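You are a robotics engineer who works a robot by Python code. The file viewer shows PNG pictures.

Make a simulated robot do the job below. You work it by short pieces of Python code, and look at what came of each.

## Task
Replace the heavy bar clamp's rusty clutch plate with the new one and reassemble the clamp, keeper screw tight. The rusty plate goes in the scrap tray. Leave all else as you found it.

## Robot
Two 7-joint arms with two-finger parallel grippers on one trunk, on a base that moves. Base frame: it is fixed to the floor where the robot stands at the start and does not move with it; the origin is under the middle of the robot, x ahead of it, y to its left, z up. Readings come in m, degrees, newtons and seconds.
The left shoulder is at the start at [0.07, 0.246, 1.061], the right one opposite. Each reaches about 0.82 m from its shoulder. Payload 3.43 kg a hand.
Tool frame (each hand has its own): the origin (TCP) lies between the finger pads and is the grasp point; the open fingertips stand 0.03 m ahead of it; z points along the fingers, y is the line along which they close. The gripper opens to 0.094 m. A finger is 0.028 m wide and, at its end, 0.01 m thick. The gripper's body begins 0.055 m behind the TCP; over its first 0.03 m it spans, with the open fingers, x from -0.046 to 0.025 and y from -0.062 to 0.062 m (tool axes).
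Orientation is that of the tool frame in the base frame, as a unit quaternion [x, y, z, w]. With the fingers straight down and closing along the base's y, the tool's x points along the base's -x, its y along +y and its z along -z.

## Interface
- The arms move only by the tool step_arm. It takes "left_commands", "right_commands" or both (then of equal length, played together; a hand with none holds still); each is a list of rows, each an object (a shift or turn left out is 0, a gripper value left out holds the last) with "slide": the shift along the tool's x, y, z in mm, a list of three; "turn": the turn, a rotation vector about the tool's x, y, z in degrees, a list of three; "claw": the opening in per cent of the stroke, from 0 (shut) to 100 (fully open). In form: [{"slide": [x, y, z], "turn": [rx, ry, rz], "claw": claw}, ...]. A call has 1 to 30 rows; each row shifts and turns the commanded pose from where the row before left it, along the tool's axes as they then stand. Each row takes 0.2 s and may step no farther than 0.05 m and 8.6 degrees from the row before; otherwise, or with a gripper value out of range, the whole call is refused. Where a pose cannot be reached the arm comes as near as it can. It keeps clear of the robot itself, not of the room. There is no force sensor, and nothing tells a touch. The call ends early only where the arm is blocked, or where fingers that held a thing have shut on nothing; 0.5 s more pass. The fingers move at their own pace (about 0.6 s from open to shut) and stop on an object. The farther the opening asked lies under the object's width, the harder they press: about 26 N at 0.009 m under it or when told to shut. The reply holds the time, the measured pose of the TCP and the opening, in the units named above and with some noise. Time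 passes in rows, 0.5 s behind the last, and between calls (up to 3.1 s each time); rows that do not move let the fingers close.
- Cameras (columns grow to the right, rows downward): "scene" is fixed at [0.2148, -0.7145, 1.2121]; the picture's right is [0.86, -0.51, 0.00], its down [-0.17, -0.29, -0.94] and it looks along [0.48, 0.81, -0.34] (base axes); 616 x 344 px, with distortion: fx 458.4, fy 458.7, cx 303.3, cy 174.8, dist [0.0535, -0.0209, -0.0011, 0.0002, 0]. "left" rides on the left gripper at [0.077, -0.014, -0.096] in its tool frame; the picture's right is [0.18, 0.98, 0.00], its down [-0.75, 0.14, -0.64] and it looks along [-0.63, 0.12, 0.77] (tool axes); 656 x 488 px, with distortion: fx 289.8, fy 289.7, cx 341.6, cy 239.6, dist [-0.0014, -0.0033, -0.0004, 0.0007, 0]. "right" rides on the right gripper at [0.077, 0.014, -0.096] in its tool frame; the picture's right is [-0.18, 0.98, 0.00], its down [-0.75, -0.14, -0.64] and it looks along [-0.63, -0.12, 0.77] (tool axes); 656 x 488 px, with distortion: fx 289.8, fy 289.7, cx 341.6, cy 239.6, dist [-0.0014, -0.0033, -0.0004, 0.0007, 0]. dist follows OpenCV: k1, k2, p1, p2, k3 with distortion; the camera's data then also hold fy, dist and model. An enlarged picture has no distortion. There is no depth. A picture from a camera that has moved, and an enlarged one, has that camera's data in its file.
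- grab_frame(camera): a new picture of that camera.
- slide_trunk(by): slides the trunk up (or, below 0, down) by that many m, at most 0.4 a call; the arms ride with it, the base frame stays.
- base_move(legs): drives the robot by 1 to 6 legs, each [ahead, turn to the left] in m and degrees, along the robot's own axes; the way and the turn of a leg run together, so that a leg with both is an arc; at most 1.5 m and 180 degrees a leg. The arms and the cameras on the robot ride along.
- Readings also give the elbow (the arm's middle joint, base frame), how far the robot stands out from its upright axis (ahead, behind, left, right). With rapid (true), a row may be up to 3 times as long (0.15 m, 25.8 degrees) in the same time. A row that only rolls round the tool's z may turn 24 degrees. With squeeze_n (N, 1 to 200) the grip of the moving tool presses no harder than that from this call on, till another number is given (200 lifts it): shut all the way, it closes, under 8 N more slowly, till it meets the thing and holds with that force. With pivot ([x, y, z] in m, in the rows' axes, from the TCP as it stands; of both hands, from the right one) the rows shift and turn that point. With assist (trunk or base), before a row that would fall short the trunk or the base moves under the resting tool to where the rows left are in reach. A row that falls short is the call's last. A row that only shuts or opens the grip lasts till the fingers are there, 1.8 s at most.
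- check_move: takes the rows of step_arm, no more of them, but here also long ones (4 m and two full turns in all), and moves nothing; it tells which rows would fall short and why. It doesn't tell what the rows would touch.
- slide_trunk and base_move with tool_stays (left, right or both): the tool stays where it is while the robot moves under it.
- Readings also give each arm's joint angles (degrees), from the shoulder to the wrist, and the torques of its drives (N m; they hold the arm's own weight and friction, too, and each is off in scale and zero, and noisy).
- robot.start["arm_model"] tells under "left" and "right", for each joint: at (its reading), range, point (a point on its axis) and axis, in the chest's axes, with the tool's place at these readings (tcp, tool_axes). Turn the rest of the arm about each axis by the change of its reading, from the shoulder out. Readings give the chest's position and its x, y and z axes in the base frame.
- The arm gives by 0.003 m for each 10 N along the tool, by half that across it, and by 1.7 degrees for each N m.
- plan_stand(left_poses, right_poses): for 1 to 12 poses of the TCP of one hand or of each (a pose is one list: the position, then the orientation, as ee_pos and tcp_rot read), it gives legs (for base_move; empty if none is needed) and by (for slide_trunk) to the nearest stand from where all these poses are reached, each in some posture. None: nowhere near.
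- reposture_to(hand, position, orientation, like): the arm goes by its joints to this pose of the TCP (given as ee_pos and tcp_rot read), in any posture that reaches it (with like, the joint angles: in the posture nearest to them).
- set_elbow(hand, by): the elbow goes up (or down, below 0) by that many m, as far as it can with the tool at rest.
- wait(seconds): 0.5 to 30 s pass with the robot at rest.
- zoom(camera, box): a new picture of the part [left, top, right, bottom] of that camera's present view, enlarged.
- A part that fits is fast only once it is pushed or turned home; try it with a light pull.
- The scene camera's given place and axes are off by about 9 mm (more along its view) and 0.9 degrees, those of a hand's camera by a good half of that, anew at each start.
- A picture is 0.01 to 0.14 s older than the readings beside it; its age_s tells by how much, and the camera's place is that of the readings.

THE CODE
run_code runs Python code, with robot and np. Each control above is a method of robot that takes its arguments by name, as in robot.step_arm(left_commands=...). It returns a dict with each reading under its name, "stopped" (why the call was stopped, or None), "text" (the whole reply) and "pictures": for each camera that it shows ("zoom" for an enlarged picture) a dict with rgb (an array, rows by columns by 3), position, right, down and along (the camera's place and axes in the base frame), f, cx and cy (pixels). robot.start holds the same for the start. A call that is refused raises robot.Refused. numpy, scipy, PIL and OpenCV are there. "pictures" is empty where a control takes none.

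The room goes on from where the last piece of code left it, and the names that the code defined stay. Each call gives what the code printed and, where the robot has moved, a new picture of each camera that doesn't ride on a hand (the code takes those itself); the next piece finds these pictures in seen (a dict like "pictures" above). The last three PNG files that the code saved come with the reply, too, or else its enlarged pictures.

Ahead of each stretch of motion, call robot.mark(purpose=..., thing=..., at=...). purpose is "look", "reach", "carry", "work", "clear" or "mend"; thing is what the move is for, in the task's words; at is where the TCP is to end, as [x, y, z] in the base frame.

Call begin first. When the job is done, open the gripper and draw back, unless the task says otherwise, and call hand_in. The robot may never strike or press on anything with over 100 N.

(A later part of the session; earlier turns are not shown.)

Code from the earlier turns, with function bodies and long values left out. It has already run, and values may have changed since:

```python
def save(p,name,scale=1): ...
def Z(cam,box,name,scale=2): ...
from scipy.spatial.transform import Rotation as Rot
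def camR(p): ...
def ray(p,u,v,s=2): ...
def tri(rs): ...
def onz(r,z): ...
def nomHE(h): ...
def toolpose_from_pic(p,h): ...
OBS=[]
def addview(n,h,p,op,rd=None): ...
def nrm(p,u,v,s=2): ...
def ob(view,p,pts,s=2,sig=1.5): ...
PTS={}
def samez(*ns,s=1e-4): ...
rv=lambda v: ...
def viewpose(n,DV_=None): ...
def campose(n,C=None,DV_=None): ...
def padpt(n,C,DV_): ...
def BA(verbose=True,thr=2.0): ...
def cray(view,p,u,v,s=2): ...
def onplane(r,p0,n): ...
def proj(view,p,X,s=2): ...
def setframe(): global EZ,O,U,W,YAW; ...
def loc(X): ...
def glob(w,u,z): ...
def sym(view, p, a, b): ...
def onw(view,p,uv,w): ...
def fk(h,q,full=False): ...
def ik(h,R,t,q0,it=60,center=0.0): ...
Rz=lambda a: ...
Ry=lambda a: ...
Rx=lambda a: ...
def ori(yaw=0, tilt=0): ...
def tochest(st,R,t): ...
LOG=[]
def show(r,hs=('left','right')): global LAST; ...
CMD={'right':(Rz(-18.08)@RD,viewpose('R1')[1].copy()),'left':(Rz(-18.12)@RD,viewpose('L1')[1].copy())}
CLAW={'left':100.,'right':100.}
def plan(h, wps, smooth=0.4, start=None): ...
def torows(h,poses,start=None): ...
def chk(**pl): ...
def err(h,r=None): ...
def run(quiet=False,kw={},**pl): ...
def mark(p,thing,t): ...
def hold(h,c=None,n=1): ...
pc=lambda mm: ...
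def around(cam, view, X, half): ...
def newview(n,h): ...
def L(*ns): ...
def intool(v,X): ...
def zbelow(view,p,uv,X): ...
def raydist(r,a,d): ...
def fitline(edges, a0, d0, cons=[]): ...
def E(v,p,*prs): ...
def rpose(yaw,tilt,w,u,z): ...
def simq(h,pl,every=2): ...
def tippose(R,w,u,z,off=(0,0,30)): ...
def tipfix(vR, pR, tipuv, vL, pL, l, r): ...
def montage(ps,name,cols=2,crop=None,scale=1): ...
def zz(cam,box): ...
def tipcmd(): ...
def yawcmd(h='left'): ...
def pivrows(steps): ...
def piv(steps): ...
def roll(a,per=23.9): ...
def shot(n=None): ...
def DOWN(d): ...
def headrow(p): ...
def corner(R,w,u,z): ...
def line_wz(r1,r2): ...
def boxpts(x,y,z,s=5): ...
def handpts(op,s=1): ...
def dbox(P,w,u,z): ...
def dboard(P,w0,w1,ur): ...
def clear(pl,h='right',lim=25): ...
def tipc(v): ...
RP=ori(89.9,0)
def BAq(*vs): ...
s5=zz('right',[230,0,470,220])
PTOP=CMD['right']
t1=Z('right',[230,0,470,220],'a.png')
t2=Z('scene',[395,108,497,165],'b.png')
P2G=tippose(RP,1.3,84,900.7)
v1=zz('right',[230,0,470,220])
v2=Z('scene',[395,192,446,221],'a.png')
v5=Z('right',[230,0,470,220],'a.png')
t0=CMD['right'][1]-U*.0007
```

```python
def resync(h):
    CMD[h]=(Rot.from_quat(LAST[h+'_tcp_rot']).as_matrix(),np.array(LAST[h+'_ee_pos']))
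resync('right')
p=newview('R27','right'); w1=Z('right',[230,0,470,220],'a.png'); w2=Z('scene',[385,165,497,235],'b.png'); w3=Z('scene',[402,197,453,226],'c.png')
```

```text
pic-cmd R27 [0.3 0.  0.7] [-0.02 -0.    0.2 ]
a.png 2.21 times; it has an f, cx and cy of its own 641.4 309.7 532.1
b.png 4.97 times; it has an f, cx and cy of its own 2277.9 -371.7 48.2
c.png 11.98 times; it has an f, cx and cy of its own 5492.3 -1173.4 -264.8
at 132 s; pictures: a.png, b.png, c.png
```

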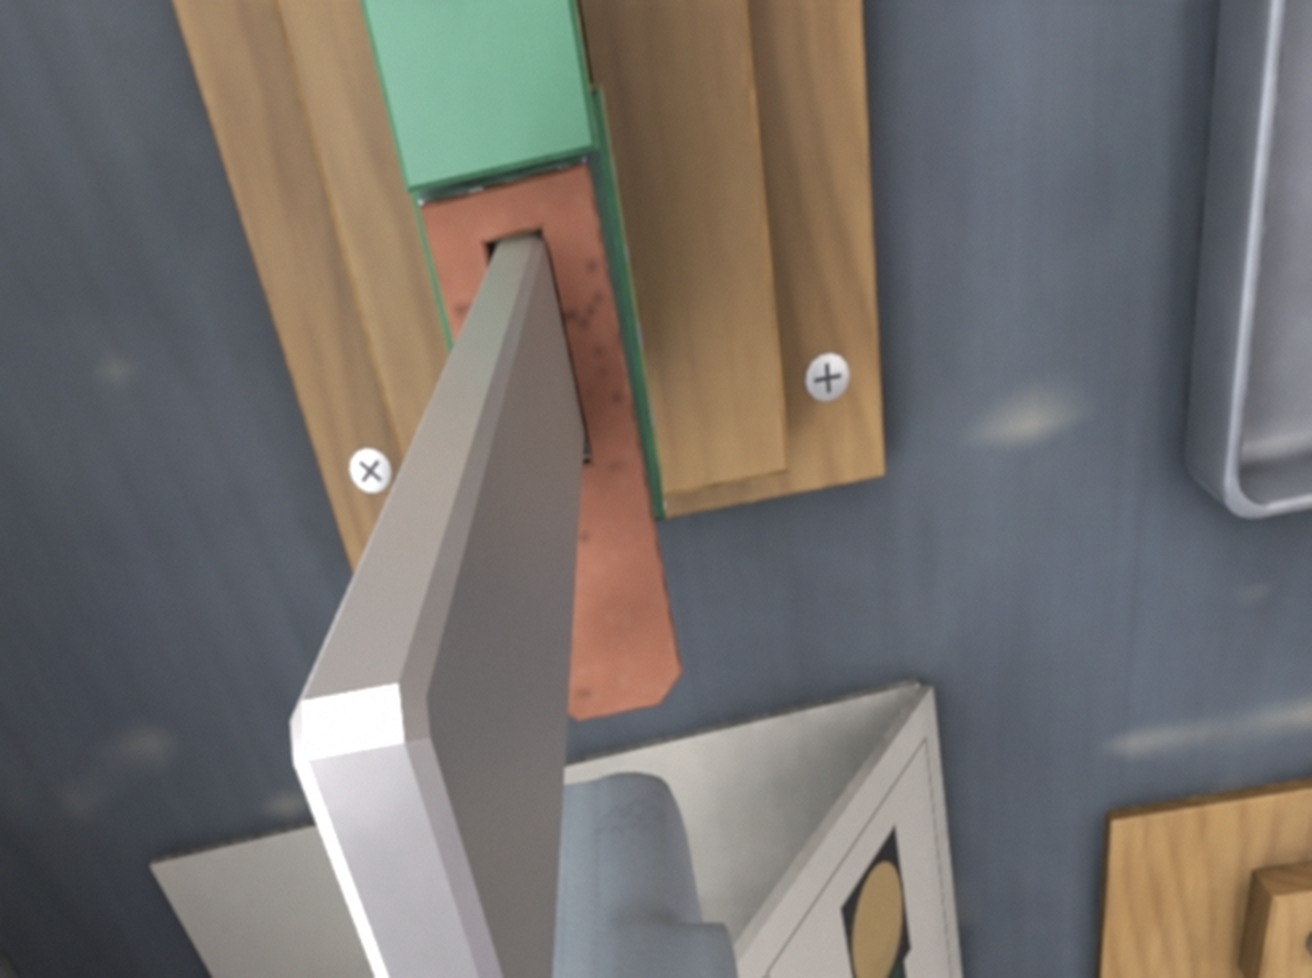

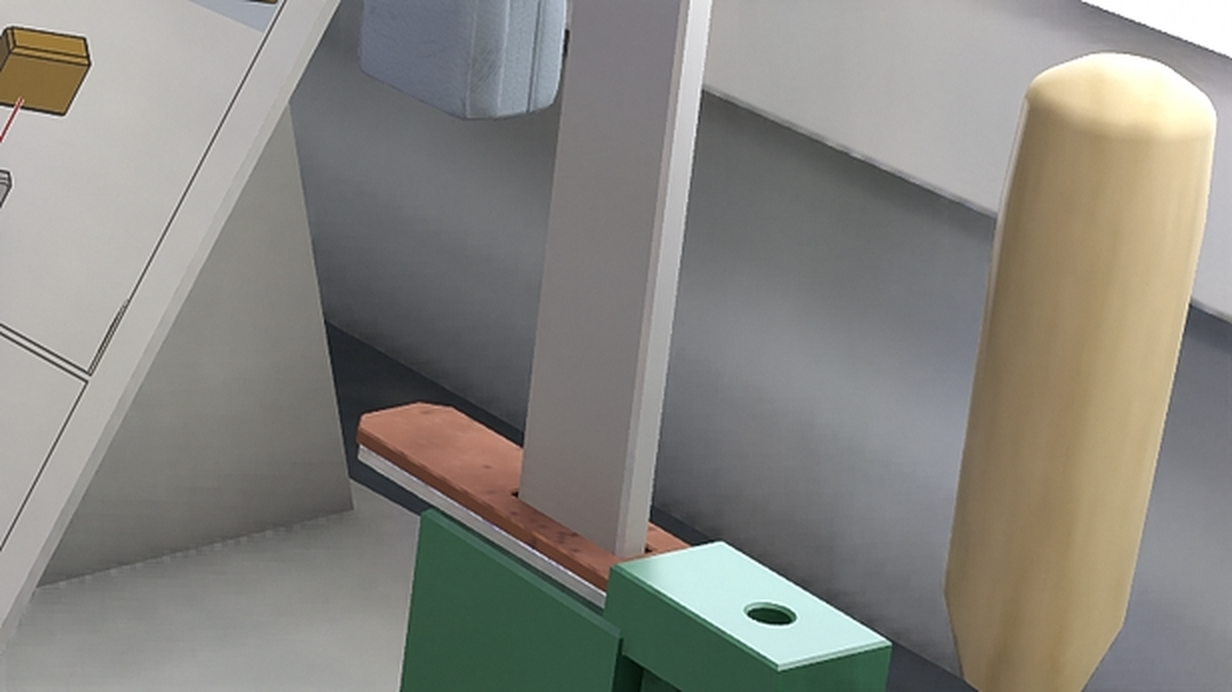

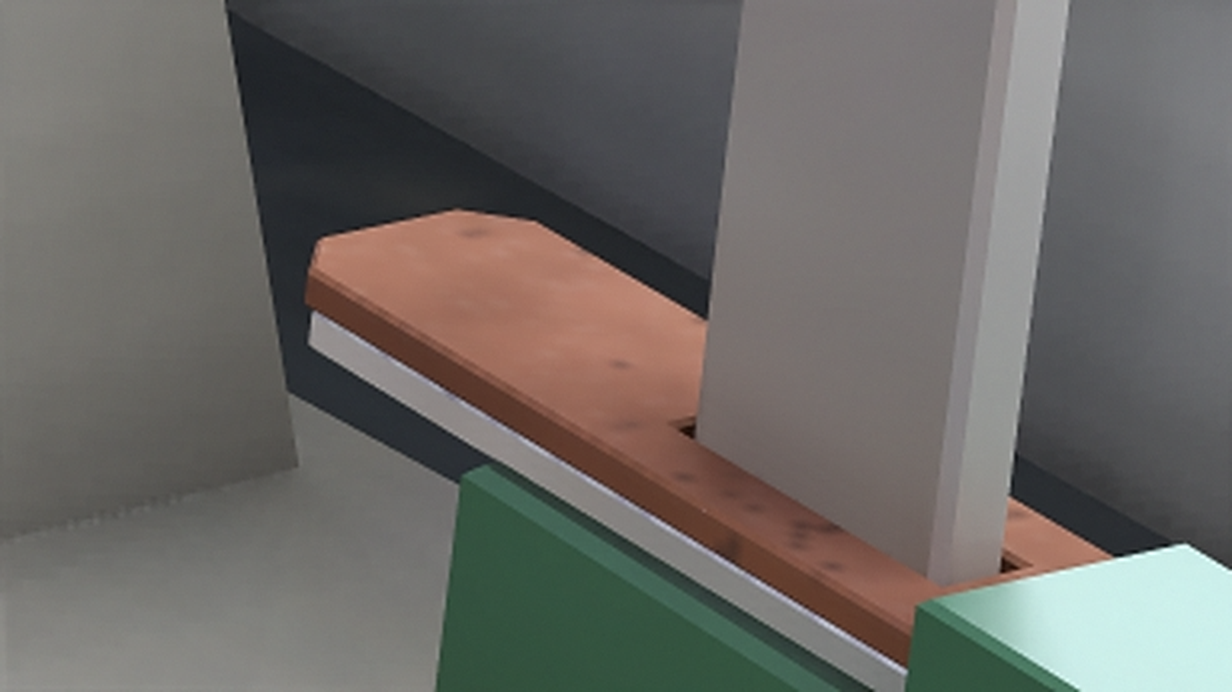

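```python
ob('R27',w1,{'ssL':(827,377),'ssBL':(370,471),'bdR':(925,739),'jawFLt':(667,518,2),'btFR':(404,740,3),'btBR':(309,762,3),'bsFR':(399,682,3),'bsBR':(302,699,3),'hbBR':(1111,820,3)})
BAq('R27'); print('tip',tipc('R27'),'cmd',loc(CMD['right'][1]+CMD['right'][0][:,2]*.03))
print([loc(onz(cray('R27',w1,*uv),.9022)) for uv in[(588,165),(419,205),(484,241),(545,226),(593,463)]],[loc(onz(cray('R27',w1,*uv),.9034)) for uv in[(682,672),(660,706),(579,720)]])
off=tipc('R27')-loc(CMD['right'][1]+CMD['right'][0][:,2]*.03); print(off)
RP=ori(90,0)
P2G=tippose(RP,*(np.array([2.4,83.7,900.9])-off))
mark('mend','rusty clutch plate',P2G[1])
pl=plan('right',[(None,P2G[1]+EZ*.03,70,pc(26)),(RP,P2G[1]+EZ*.006,60),(*P2G,15)])
run(right=pl)
p=newview('R28','right'); w4=Z('right',[230,0,470,220],'a.png'); w5=Z('scene',[395,192,446,221],'b.png')
```

```text
rms 0.43340357395715917 cost 85.30460790039892
  big R1 bd4R [-2.2 -1.6]
pad [-0.26  0.81 -0.08] [] +- [0.06 0.05 0.34] []
R27 [-0.36  0.32 -0.25] [-0.04  0.02 -0.02]
tip [  2.8  83.4 962.1] cmd [  3.1  83.2 962. ]
[array([ -7.3,  24.5, 902.2]), array([ 12.7,  24.7, 902.2]), array([  6.2,  29.5, 902.2]), array([ -1.2,  29.3, 902.2]), array([ -1.5,  55.8, 902.2])] [array([ -8.6,  85.2, 903.4]), array([ -4.7,  89.7, 903.4]), array([  7.4,  89.6, 903.4])]
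[-0.3  0.2  0.1]
t 134.5 stopped None base [0.2747, -0.0244, -17.9] chest z 1.1598
  right [  2.5  84.1 930.4] ypr [89.94  0.    0.  ] op 0.0266 q [102.2, 18.1, 69.2, 89.3, -52.2, -87.5, -9.1] tau [17.98, 0.31, 8.46, -1.67, -0.01, 0.09, -0.02] elb [-204. -165. 1209.]
   meas-cmd right [-0.2  0.6 -0.4] [ 0.    0.   -0.06] cmd [  2.7  83.5 930.8]
   pic-cmd R28 [-0.7  1.  -0.1] [-0.16  0.12  0.06]
a.png 2.21 times; it has an f, cx and cy of its own 641.4 309.7 532.1
b.png 11.95 times; it has an f, cx and cy of its own 5477.1 -1086.8 -204.6
at 134 s; pictures: scene, a.png, b.png
```

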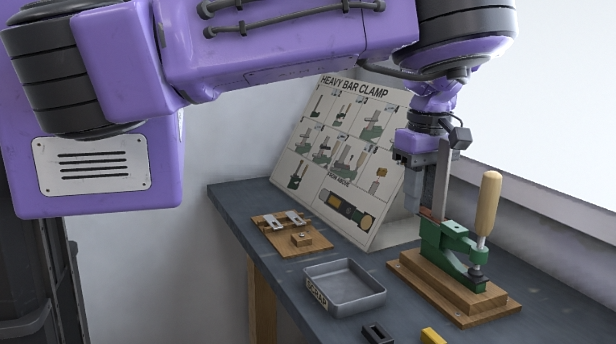

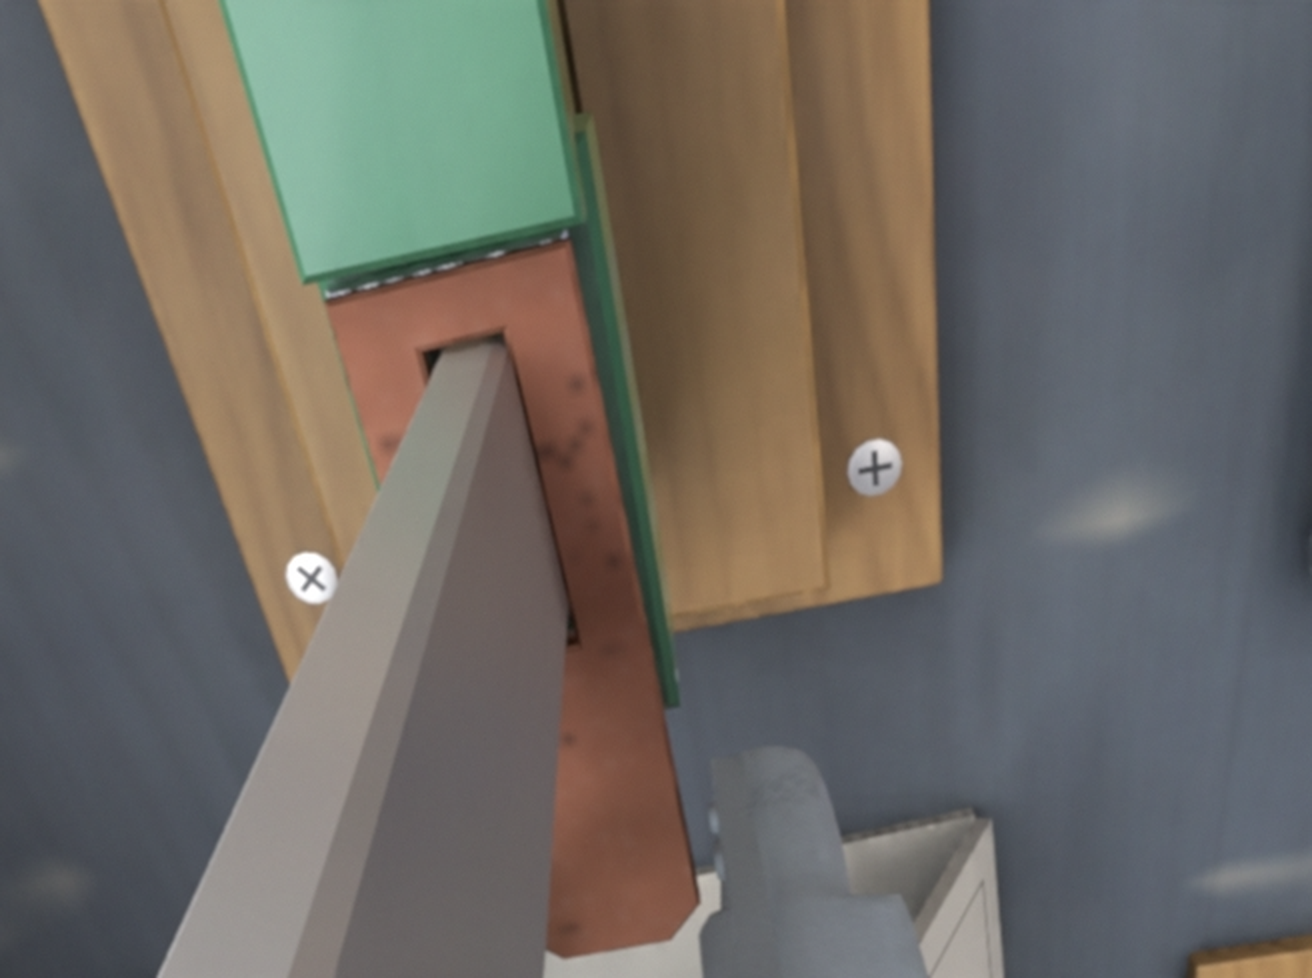

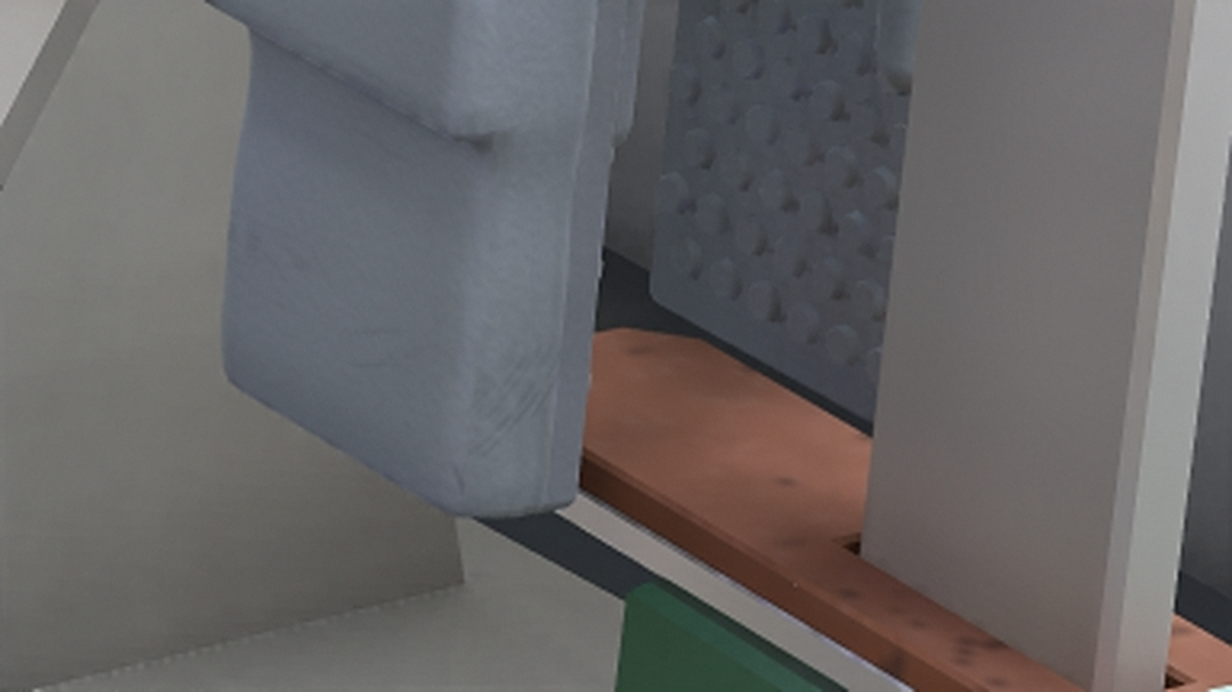

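```python
ob('R28',w4,{'ssL':(875,468),'ssBL':(311,578),'bdR':(982,880),'jawFLt':(681,707,2),'@R28:++':(711,760,2.5)})
ob('S',w5,{'@R28:++':(577,506,3),'@R28:--':(648,296,3)})
ob('S',v2,{'@R25:++':(580,502,3),'@R25:--':(674,289,3)})
ob('R25',v1,{'ssL':(442,233,1),'ssBL':(160,288,1),'jawFLt':(346,350,1.5)},s=1)
BAq('R28','R25'); print('tip',tipc('R28'),'cmd',loc(CMD['right'][1]+CMD['right'][0][:,2]*.03),'before',tipc('R25'))
for uv in[(311,314),(500,412),(700,533),(308,345)]: print(uv,onw('S',w3,uv,-7.9))
```

```text
rms 0.4311306421066676 cost 88.34293822040334
  big R1 bd4R [-2.2 -1.6]
pad [-0.25  0.79 -0.12] [] +- [0.06 0.04 0.34] []
R25 [0.64 0.12 0.42] [0.01 0.02 0.  ]
R28 [ 0.13 -0.54  0.56] [ 0.04 -0.02  0.02]
tip [  2.4  83.7 901.1] cmd [  2.7  83.5 900.8] before [  3.6  83.7 901.3]
(311, 314) [ -7.9  85.3 899.9]
(500, 412) [ -7.9  65.  900.9]
(700, 533) [ -7.9  44.4 900.7]
(308, 345) [ -7.9  85.3 897.5]
at 134 s; pictures: none, as the robot has not moved
```

```python
P2G=(RP,P2G[1]-EZ*.0008)
run(right=[(*P2G,CLAW['right']),(*P2G,CLAW['right']),(*P2G,0)],kw=dict(squeeze_n=18))
x0=zz('right',[230,0,470,220]); x1=Z('scene',[395,192,446,221],'a.png')
t0=P2G[1]-U*.0009
run(right=plan('right',[(None,t0,5),(None,t0+EZ*.015,25)],smooth=0.2))
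p=newview('R29','right'); x2=zz('right',[230,0,470,220]); x3=Z('scene',[400,186,456,218],'b.png'); montage([x0,x2],'c.png')
```

```text
t 136.0 stopped None base [0.2747, -0.0244, -17.9] chest z 1.1598
  right [  3.   84.1 930.1] ypr [89.94  0.16 -0.01] op 0.0195 q [102.1, 18.0, 69.2, 89.1, -52.1, -87.5, -9.2] tau [18.41, 0.45, 8.35, -1.87, -0.03, 0.03, 0.02] elb [-204. -163. 1210.]
   meas-cmd right [0.3 0.6 0.1] [-0.16 -0.01 -0.06] cmd [  2.7  83.5 930. ]
a.png 11.95 times; it has an f, cx and cy of its own 5477.1 -1086.8 -204.6
t 137.4 stopped None base [0.2747, -0.0244, -17.9] chest z 1.1598
  right [  3.7  84.  945.2] ypr [89.94 -0.16  0.01] op 0.0195 q [103.9, 18.4, 69.5, 89.5, -50.1, -88.6, -9.2] tau [19.5, 2.59, 8.02, -2.49, -0.17, -0.47, -0.01] elb [-207. -165. 1220.]
   meas-cmd right [1.  1.4 0.2] [ 0.16  0.01 -0.06] cmd [  2.7  82.6 945. ]
   pic-cmd R29 [0.2 1.9 0.6] [-0.04 -0.05  0.11]
b.png 10.86 times; it has an f, cx and cy of its own 4980.5 -1040.6 -121.5
at 137 s; pictures: scene, a.png, b.png, c.png
```

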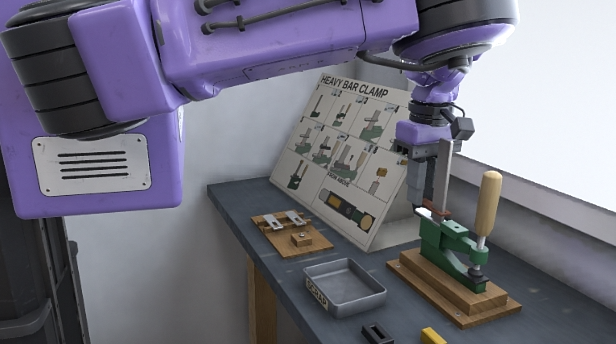

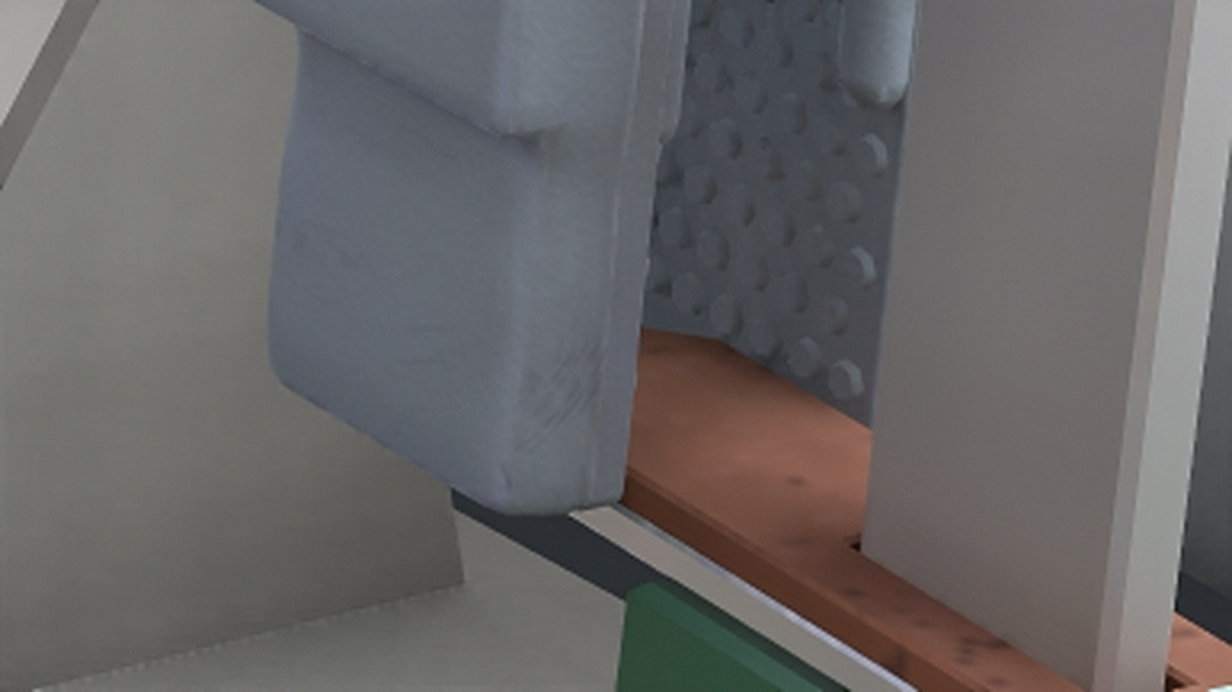

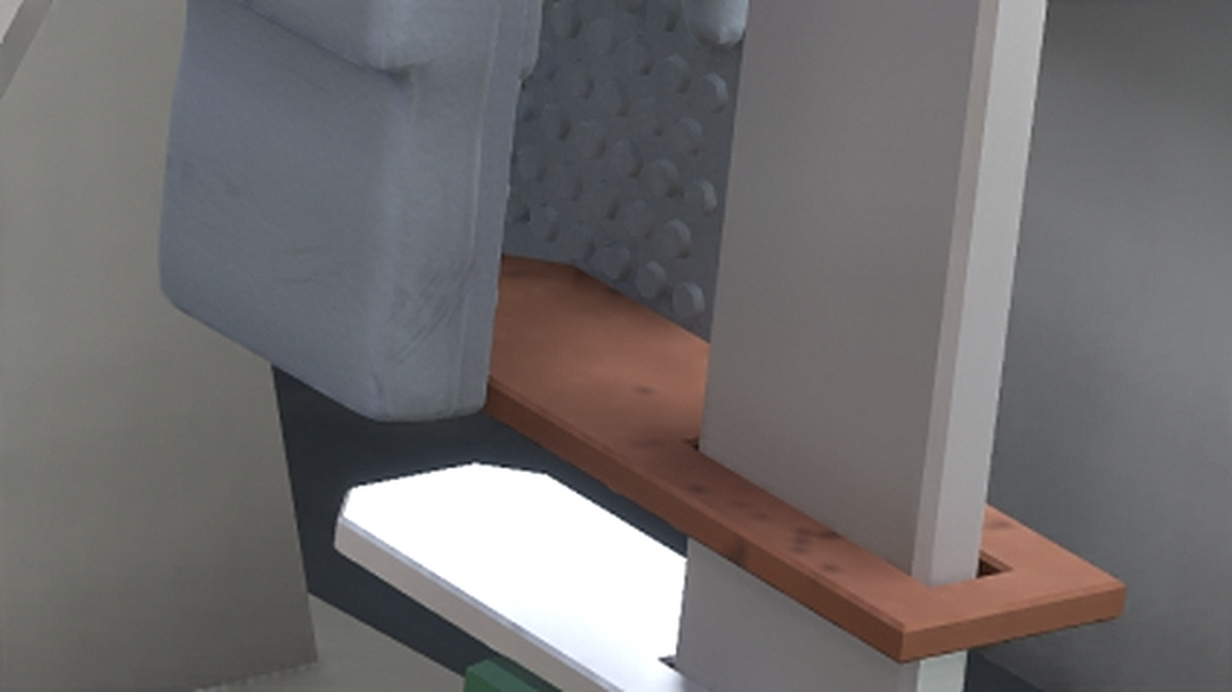

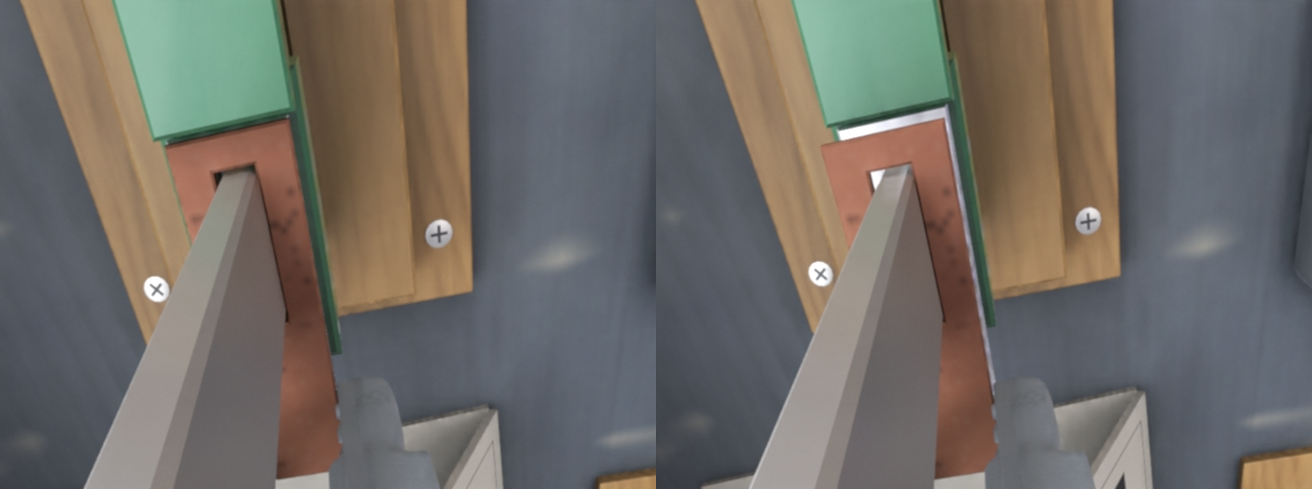

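```python
def jac(h,r=None):
    r=r or LAST; RR,T,P,A=fk(h,np.array(r[h+'_joint angles']),True); C=Rz(-YAW)@Rz(-18.1)
    return np.r_[C@np.cross(A,T-P).T,C@A.T]
J=jac('right'); print(J.round(2))
dt=np.array(LOG[-1]['right_joint torques'])-np.array(LOG[-2]['right_joint torques']); print(dt)
wt=np.array([.7,.7,.4,.4,.08,.08,.03]); print('external wrench at tcp',-np.linalg.lstsq(J.T/wt[:,None],dt/wt,rcond=None)[0])
y1=Z('scene',[415,118,475,152],'a.png'); y2=Z('right',[280,40,380,160],'b.png')
ob('R29',x2,{'ssL':(432,220.5,1),'ssBL':(164.5,273.5,1),'jawFLt':(339.5,326,1.5)},s=1)
ob('S',x3,{'@R29:++':(486,413,3)})
BAq('R29'); print('tip',tipc('R29'),'cmd',loc(CMD['right'][1]+CMD['right'][0][:,2]*.03))
```

```text
[[ 0.21  0.14  0.08 -0.33 -0.15  0.03  0.  ]
 [-0.04 -0.4   0.29  0.18  0.1   0.16  0.  ]
 [ 0.43  0.05  0.34 -0.09  0.    0.    0.  ]
 [-0.21  0.24  0.84 -0.05  0.55  0.86  0.  ]
 [-0.98 -0.05 -0.5   0.35  0.79 -0.13  0.  ]
 [ 0.   -0.97  0.23  0.94 -0.27 -0.5  -1.  ]]
[ 1.09  2.14 -0.33 -0.62 -0.14 -0.5  -0.03]
external wrench at tcp [ 1.9995  5.4407 -2.6346 -0.4974  0.173  -0.0295]
a.png 10.22 times; it has an f, cx and cy of its own 4685.4 -1131.0 577.2
b.png 4.06 times; it has an f, cx and cy of its own 1177.9 375.7 812.2
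rms 0.43359004866769957 cost 90.7513975640334
  big R1 bd4R [-2.2 -1.6]
pad [-0.25  0.79 -0.11] [] +- [0.06 0.04 0.34] []
R29 [-0.36 -0.65 -0.39] [ 0.06  0.05 -0.  ]
tip [  3.   83.6 915. ] cmd [  2.7  82.6 915. ]
at 137 s; pictures: a.png, b.png
```

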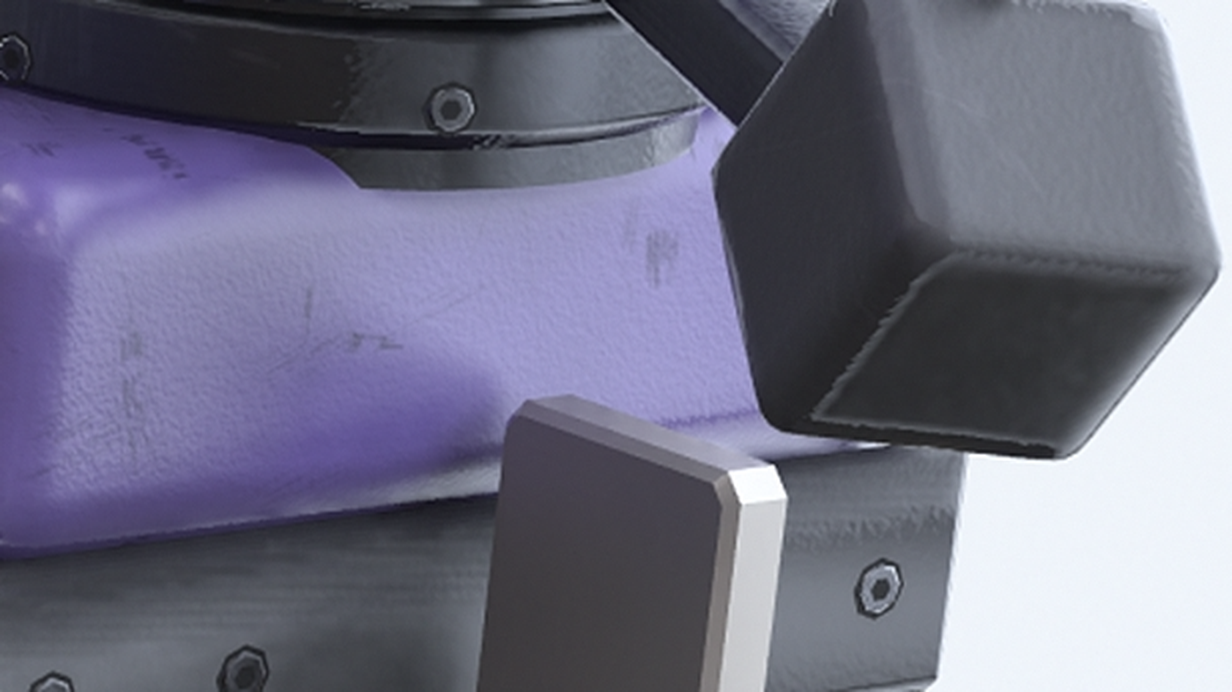

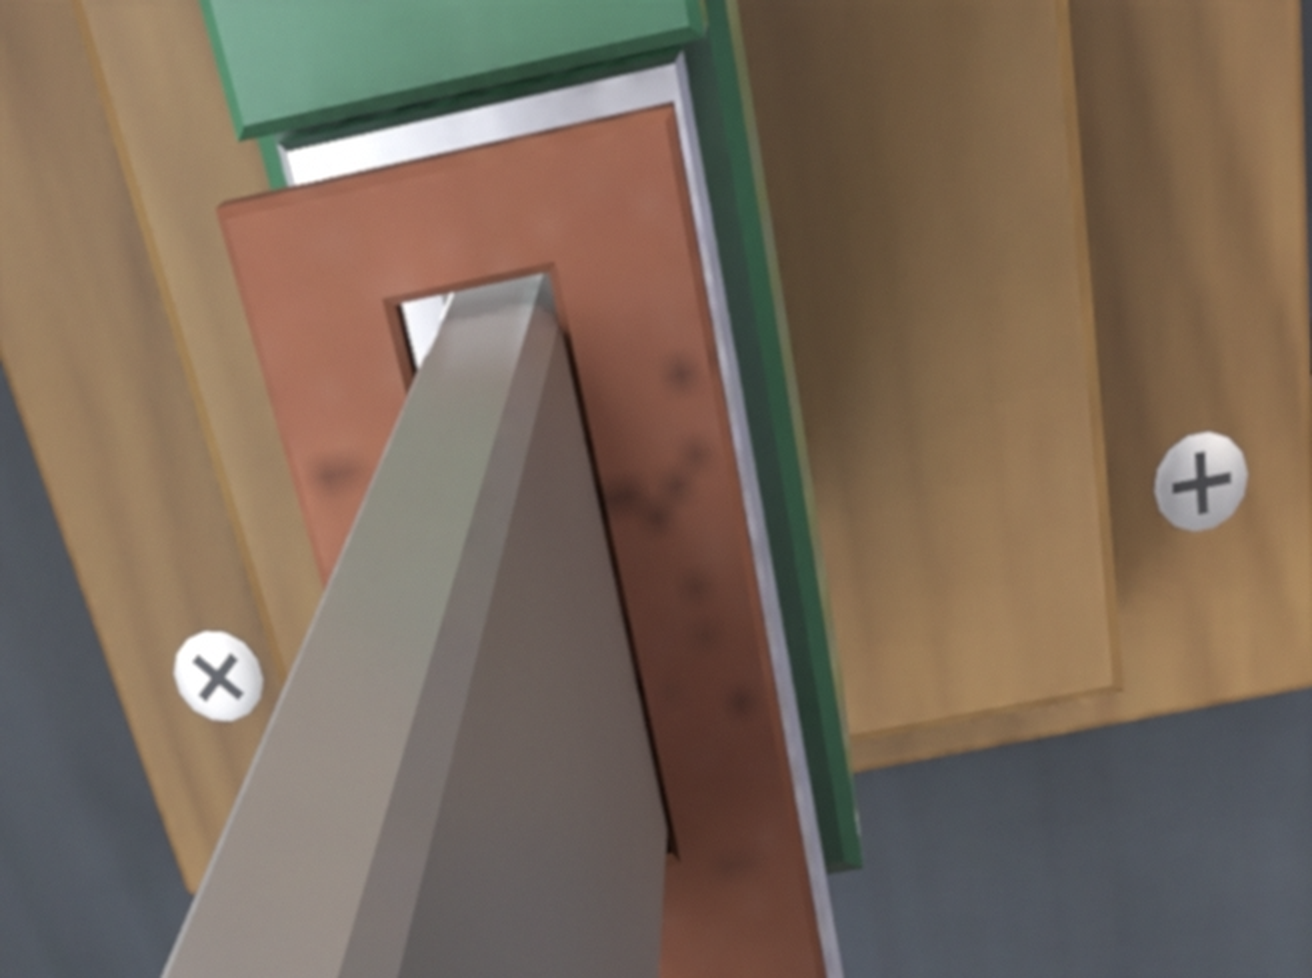

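```python
ob('R22',t1,{'ssL':(786,298),'bdR':(872,610),'jawFLt':(654,381,2),'hs1':(1092,881),'hbBR':(1032,684,3),'@R22:++':(673,765,2.5),'@R22:+-':(471,802,2.5),'tq1':(577,234,2.5),'tq2':(326,290,2.5)})
ob('S',t2,{'@R22:++':(422,265,2),'@R22:+-':(575,248,2),'tq1':(676,349,2.5),'tq2':(808,335,2.5)})
ob('R29',y2,{'tr1':(673,102,3),'tr2':(217,205,3)}); ob('S',x3,{'tr1':(905,632,3),'tr2':(1125,586,3)})
BAq('R22','R29'); print('top: tip',tipc('R22'),'cmd',loc(PTOP[1]+PTOP[0][:,2]*.03)); L('tq1','tq2','tr1','tr2','bsFR','btFL','btFR')
print([intool('R22',PTS[n]) for n in('tq1','tq2')],[intool('R29',PTS[n]) for n in('tr1','tr2')],tipc('R29'))
z=PTS['tr1'][2]
print([loc(onz(cray('R29',y2,*uv),z+dz)) for uv,dz in[((397,304),0),((546,272),0),((385,298),.0004),((554,262),.0004),((679,858),.001)]])
```

```text
rms 0.5594308237523978 cost 112.45546688215578
  big R1 bd4R [-2.2 -1.6]
  big S @R22:+- [-9.5  0.3]
pad [-0.24  0.8  -0.1 ] [] +- [0.06 0.04 0.34] []
R22 [ 0.14 -0.38 -0.04] [0.03 0.1  0.01]
R29 [-0.36 -0.64 -0.37] [ 0.06  0.05 -0.  ]
top: tip [   3.4   84.  1039. ] cmd [   1.3   84.  1037.6]
tq1 [  -6.9   24.4 1039.2]
tq2 [  13.5   24.4 1038.9]
tr1 [ -7.1  23.9 916.3]
tr2 [ 12.8  23.9 916.2]
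bsFR [   0.2   30.3 1028.4]
btFL [   0.3   53.4 1030.2]
btFR [   0.3   32.  1030.2]
[array([59.55, 10.33, 29.93]), array([ 59.56, -10.02,  30.25])] [array([59.66, 10.3 , 28.72]), array([59.65, -9.61, 28.77])] [  3.   83.6 915. ]
[array([  6.3,  29. , 916.3]), array([ -0.4,  29. , 916.3]), array([  6.6,  28.6, 916.7]), array([ -0.9,  28.6, 916.7]), array([ -0.9,  55.3, 917.3])]
at 137 s; pictures: none, as the robot has not moved
```

```python
OBS[:]=[o for o in OBS if not(o[0]=='S' and o[1]=='@R22:+-')]
t0=CMD['right'][1]+U*.00065-W*.00055
mark('carry','rusty clutch plate',tippose(RP,-157,78,805)[1])
run(right=plan('right',[(None,t0+EZ*.001,6),(None,t0+EZ*.06-W*.0003,40)],smooth=0.2))
p=newview('R30','right'); y3=zz('right',[280,40,380,160]); montage([y2,y3],'a.png'); y4=Z('scene',[405,155,461,187],'b.png')
```

```text
t 140.1 stopped None base [0.2747, -0.0244, -17.9] chest z 1.1603
  right [   0.5   83.1 1006.1] ypr [89.94 -0.16  0.01] op 0.0195 q [109.7, 19.3, 72.1, 89.8, -42.3, -95.1, -7.5] tau [18.32, 2.59, 8.26, -2.92, -0.16, -0.29, -0.02] elb [-217. -166. 1244.]
   meas-cmd right [-1.3 -0.1  1.1] [ 0.16  0.01 -0.06] cmd [   1.9   83.3 1005. ]
   pic-cmd R30 [-1.3  1.3  2. ] [-0.02 -0.02  0.12]
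b.png 10.86 times; it has an f, cx and cy of its own 4980.5 -1094.2 213.7
at 140 s; pictures: scene, a.png, b.png
```

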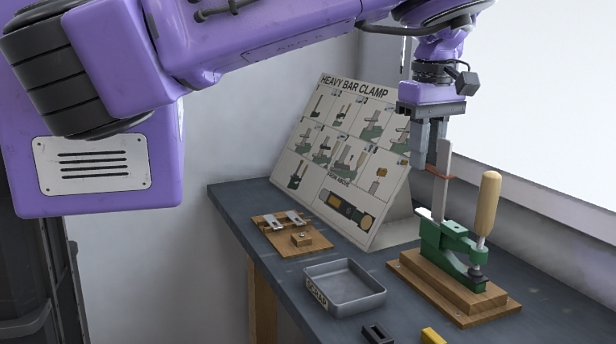

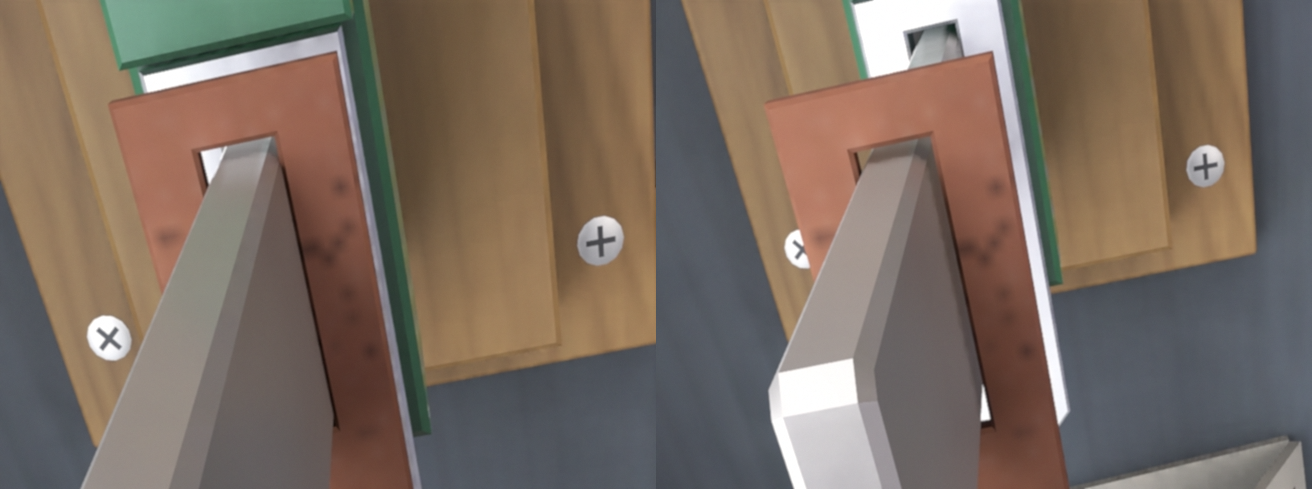

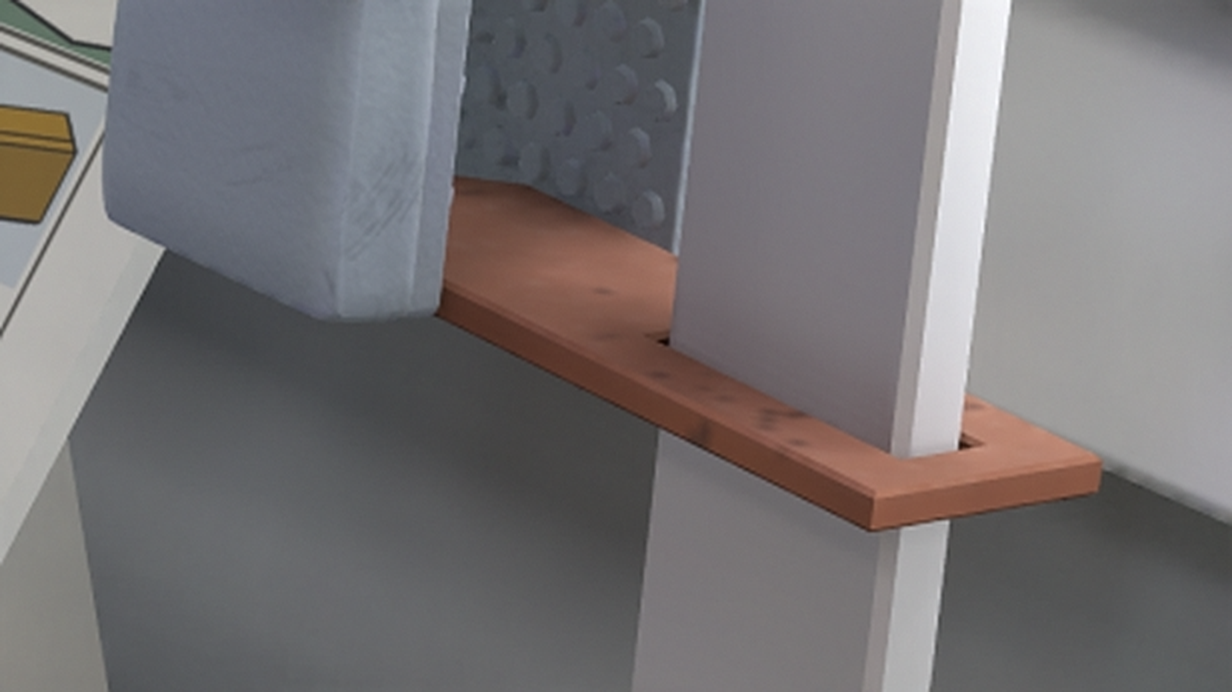

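```python
t0=CMD['right'][1]+U*.0004+W*.0001
top=t0+EZ*.069
TR=tippose(RP,-157,78,804.3)
pl=plan('right',[(None,t0+EZ*.003,15),(None,top,45),(None,top-W*.05+EZ*.003,120),(None,TR[1]+EZ*.09,180),(None,TR[1]+EZ*.012,130),(None,TR[1],30)])
clear(pl)
run(right=pl)
p=newview('R31','right'); y5=Z('right',[170,0,530,270],'a.png'); y6=Z('scene',[295,255,407,320],'b.png')
```

```text
clearance {('bar', 'tips'): (15.8, 0), ('bar', 'fing'): (15.8, 0), ('tray', 'tips'): (0.0, 19), ('table', 'tips'): (4.0, 22), ('tray', 'fing'): (2.3, 22)}
t 145.1 stopped None base [0.2747, -0.0244, -17.9] chest z 1.1598
  right [-157.6   79.3  834.6] ypr [90.03  0.16 -0.01] op 0.0196 q [98.0, 27.9, 58.7, 121.7, -78.1, -74.3, 12.8] tau [13.66, 0.09, 6.95, 0.51, -0.08, 0.11, 0.03] elb [-226. -209. 1182.]
   meas-cmd right [-0.6  1.3  0.3] [-0.16 -0.01  0.03] cmd [-157.    78.   834.3]
   pic-cmd R31 [-0.7 -0.6  0.8] [-0.32  0.07  0.16]
a.png 1.80 times; it has an f, cx and cy of its own 522.1 313.3 433.8
b.png 5.36 times; it has an f, cx and cy of its own 2456.2 53.3 -427.9
at 145 s; pictures: scene, a.png, b.png
```

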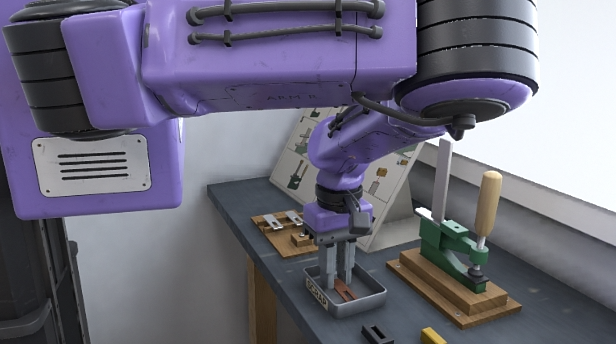

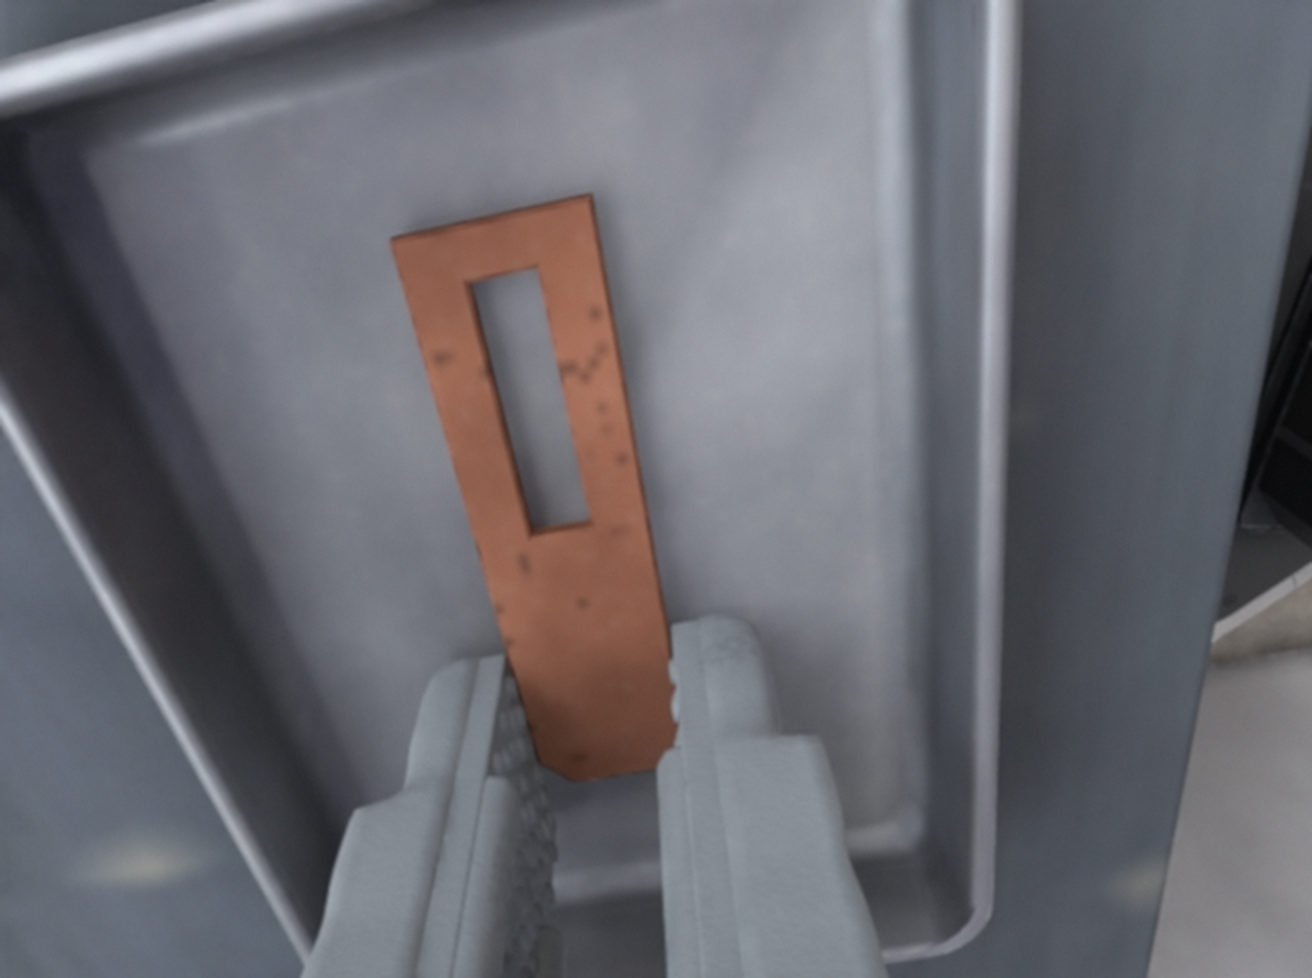

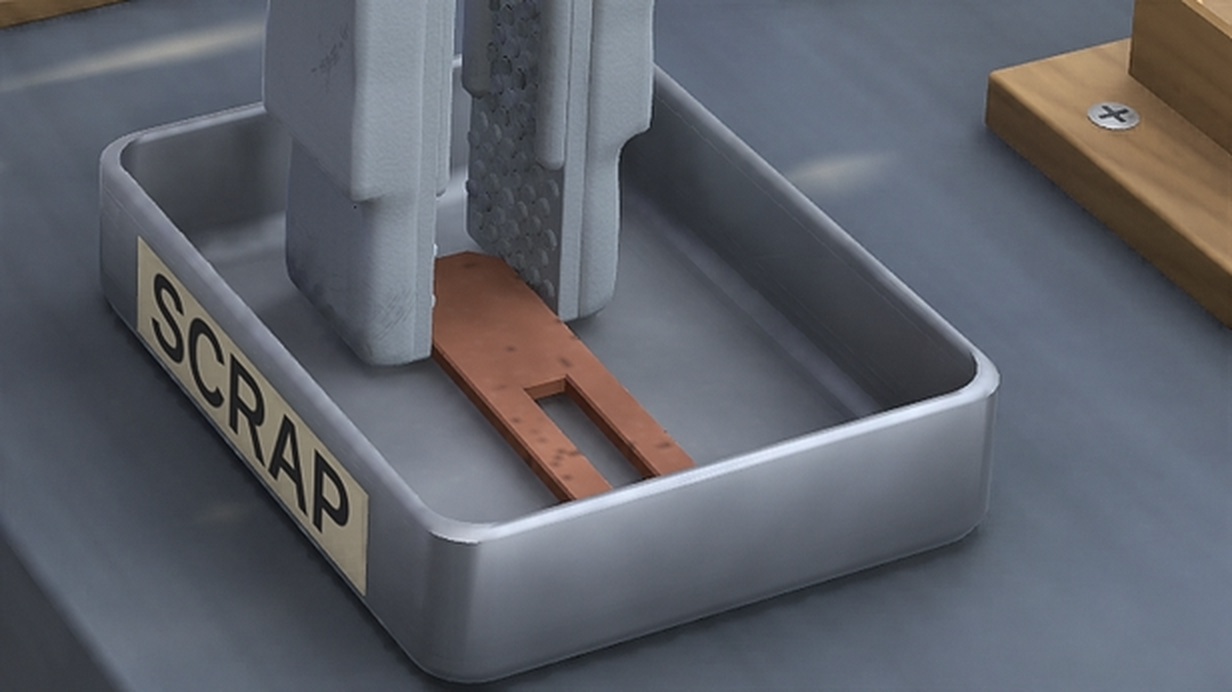

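```python
mark('clear','rusty clutch plate',TR[1]+EZ*.05)
run(right=[(RP,TR[1]-EZ*.001,0),(RP,TR[1]-EZ*.001,pc(28))])
y7=zz('right',[170,0,530,270])
NG=tippose(RP,-176.9,327.8,815.3)
pl=plan('right',[(None,TR[1]+EZ*.055,120),(*tippose(RP,-175,290,865),220),(None,NG[1]+EZ*.02,140),(None,NG[1]+EZ*.006,50),(*NG,15)])
chk(right=pl); clear(pl)
mark('reach','new clutch plate',NG[1])
run(right=pl)
p=newview('R32','right'); z1_=Z('right',[210,0,510,230],'a.png'); z2_=Z('scene',[240,193,342,250],'b.png')
```

```text
t 146.1 stopped stopped in row 2 (right hand): the arm was blocked; the commanded pose is now the measured one base [0.2747, -0.0244, -17.9] chest z 1.1598
  right [-156.1   78.4  833.7] ypr [90.03  0.16 -0.01] op 0.028 q [97.9, 27.9, 58.6, 121.6, -78.1, -74.3, 12.7] tau [14.61, 0.0, 7.44, 1.06, 0.13, -0.01, 0.02] elb [-226. -209. 1182.]
   meas-cmd right [0.9 0.4 0.4] [-0.16 -0.01  0.03] cmd [-157.    78.   833.3]
Traceback (most recent call last):
  File "code88", line 3, in <module>
    run(right=[(RP,TR[1]-EZ*.001,0),(RP,TR[1]-EZ*.001,pc(28))])
    ~~~^^^^^^^^^^^^^^^^^^^^^^^^^^^^^^^^^^^^^^^^^^^^^^^^^^^^^^^^
  File "code17", line 50, in run
    if r['stopped']: raise RuntimeError('stopped: '+str(r['stopped']))
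                     ^^^^^^^^^^^^^^^^^^^^^^^^^^^^^^^^^^^^^^^^^^^^^^^^^
RuntimeError: stopped: stopped in row 2 (right hand): the arm was blocked; the commanded pose is now the measured one
at 146 s; pictures: scene
```

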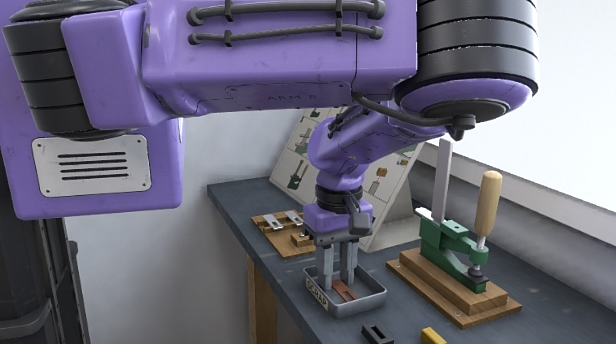

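```python
resync('right'); print(LAST['text'])
y7=zz('right',[170,0,530,270]); y8=zz('scene',[295,255,407,320]); montage([y5,y7,y6,y8],'a.png')
```

```text
t: 146.1
left_ee_pos: [0.8333, -0.0399, 1.2675]
left_tcp_rot: [0.097, 0.995, -0.001, 0.0]
left_opening: 0.03
left_joint angles: [137.3, 23.7, 65.1, 66.1, -1.5, -132.1, 93.4]
left_joint torques: [16.85, -0.38, 6.14, -4.73, 0.01, -0.01, 0.01]
left_elbow: [0.638, 0.2151, 1.3527]
right_ee_pos: [0.5899, -0.1923, 0.8337]
right_tcp_rot: [-0.668, 0.745, -0.001, -0.001]
right_opening: 0.028
right_joint angles: [97.9, 27.9, 58.6, 121.6, -78.1, -74.3, 12.7]
right_joint torques: [14.61, 0.0, 7.44, 1.06, 0.13, -0.01, 0.02]
right_elbow: [0.4886, -0.4707, 1.1817]
right joints allow a turn about the tool's z of: [200.0, -190.0]
trunk travel left (down, up): [-0.739, 0.101]
robot x, y, heading: [0.2747, -0.0244, -17.9]
stands out: [0.582, 0.272, 0.417, 0.432]
chest position: [0.2786, -0.0246, 1.1598]
chest axes: [[0.9501, -0.312, -0.0003], [0.312, 0.9501, -0.0001], [0.0003, 0.0, 1.0]]
stopped in row 2 (right hand): the arm was blocked; the commanded pose is now the measured one
at 146 s; pictures: a.png
```

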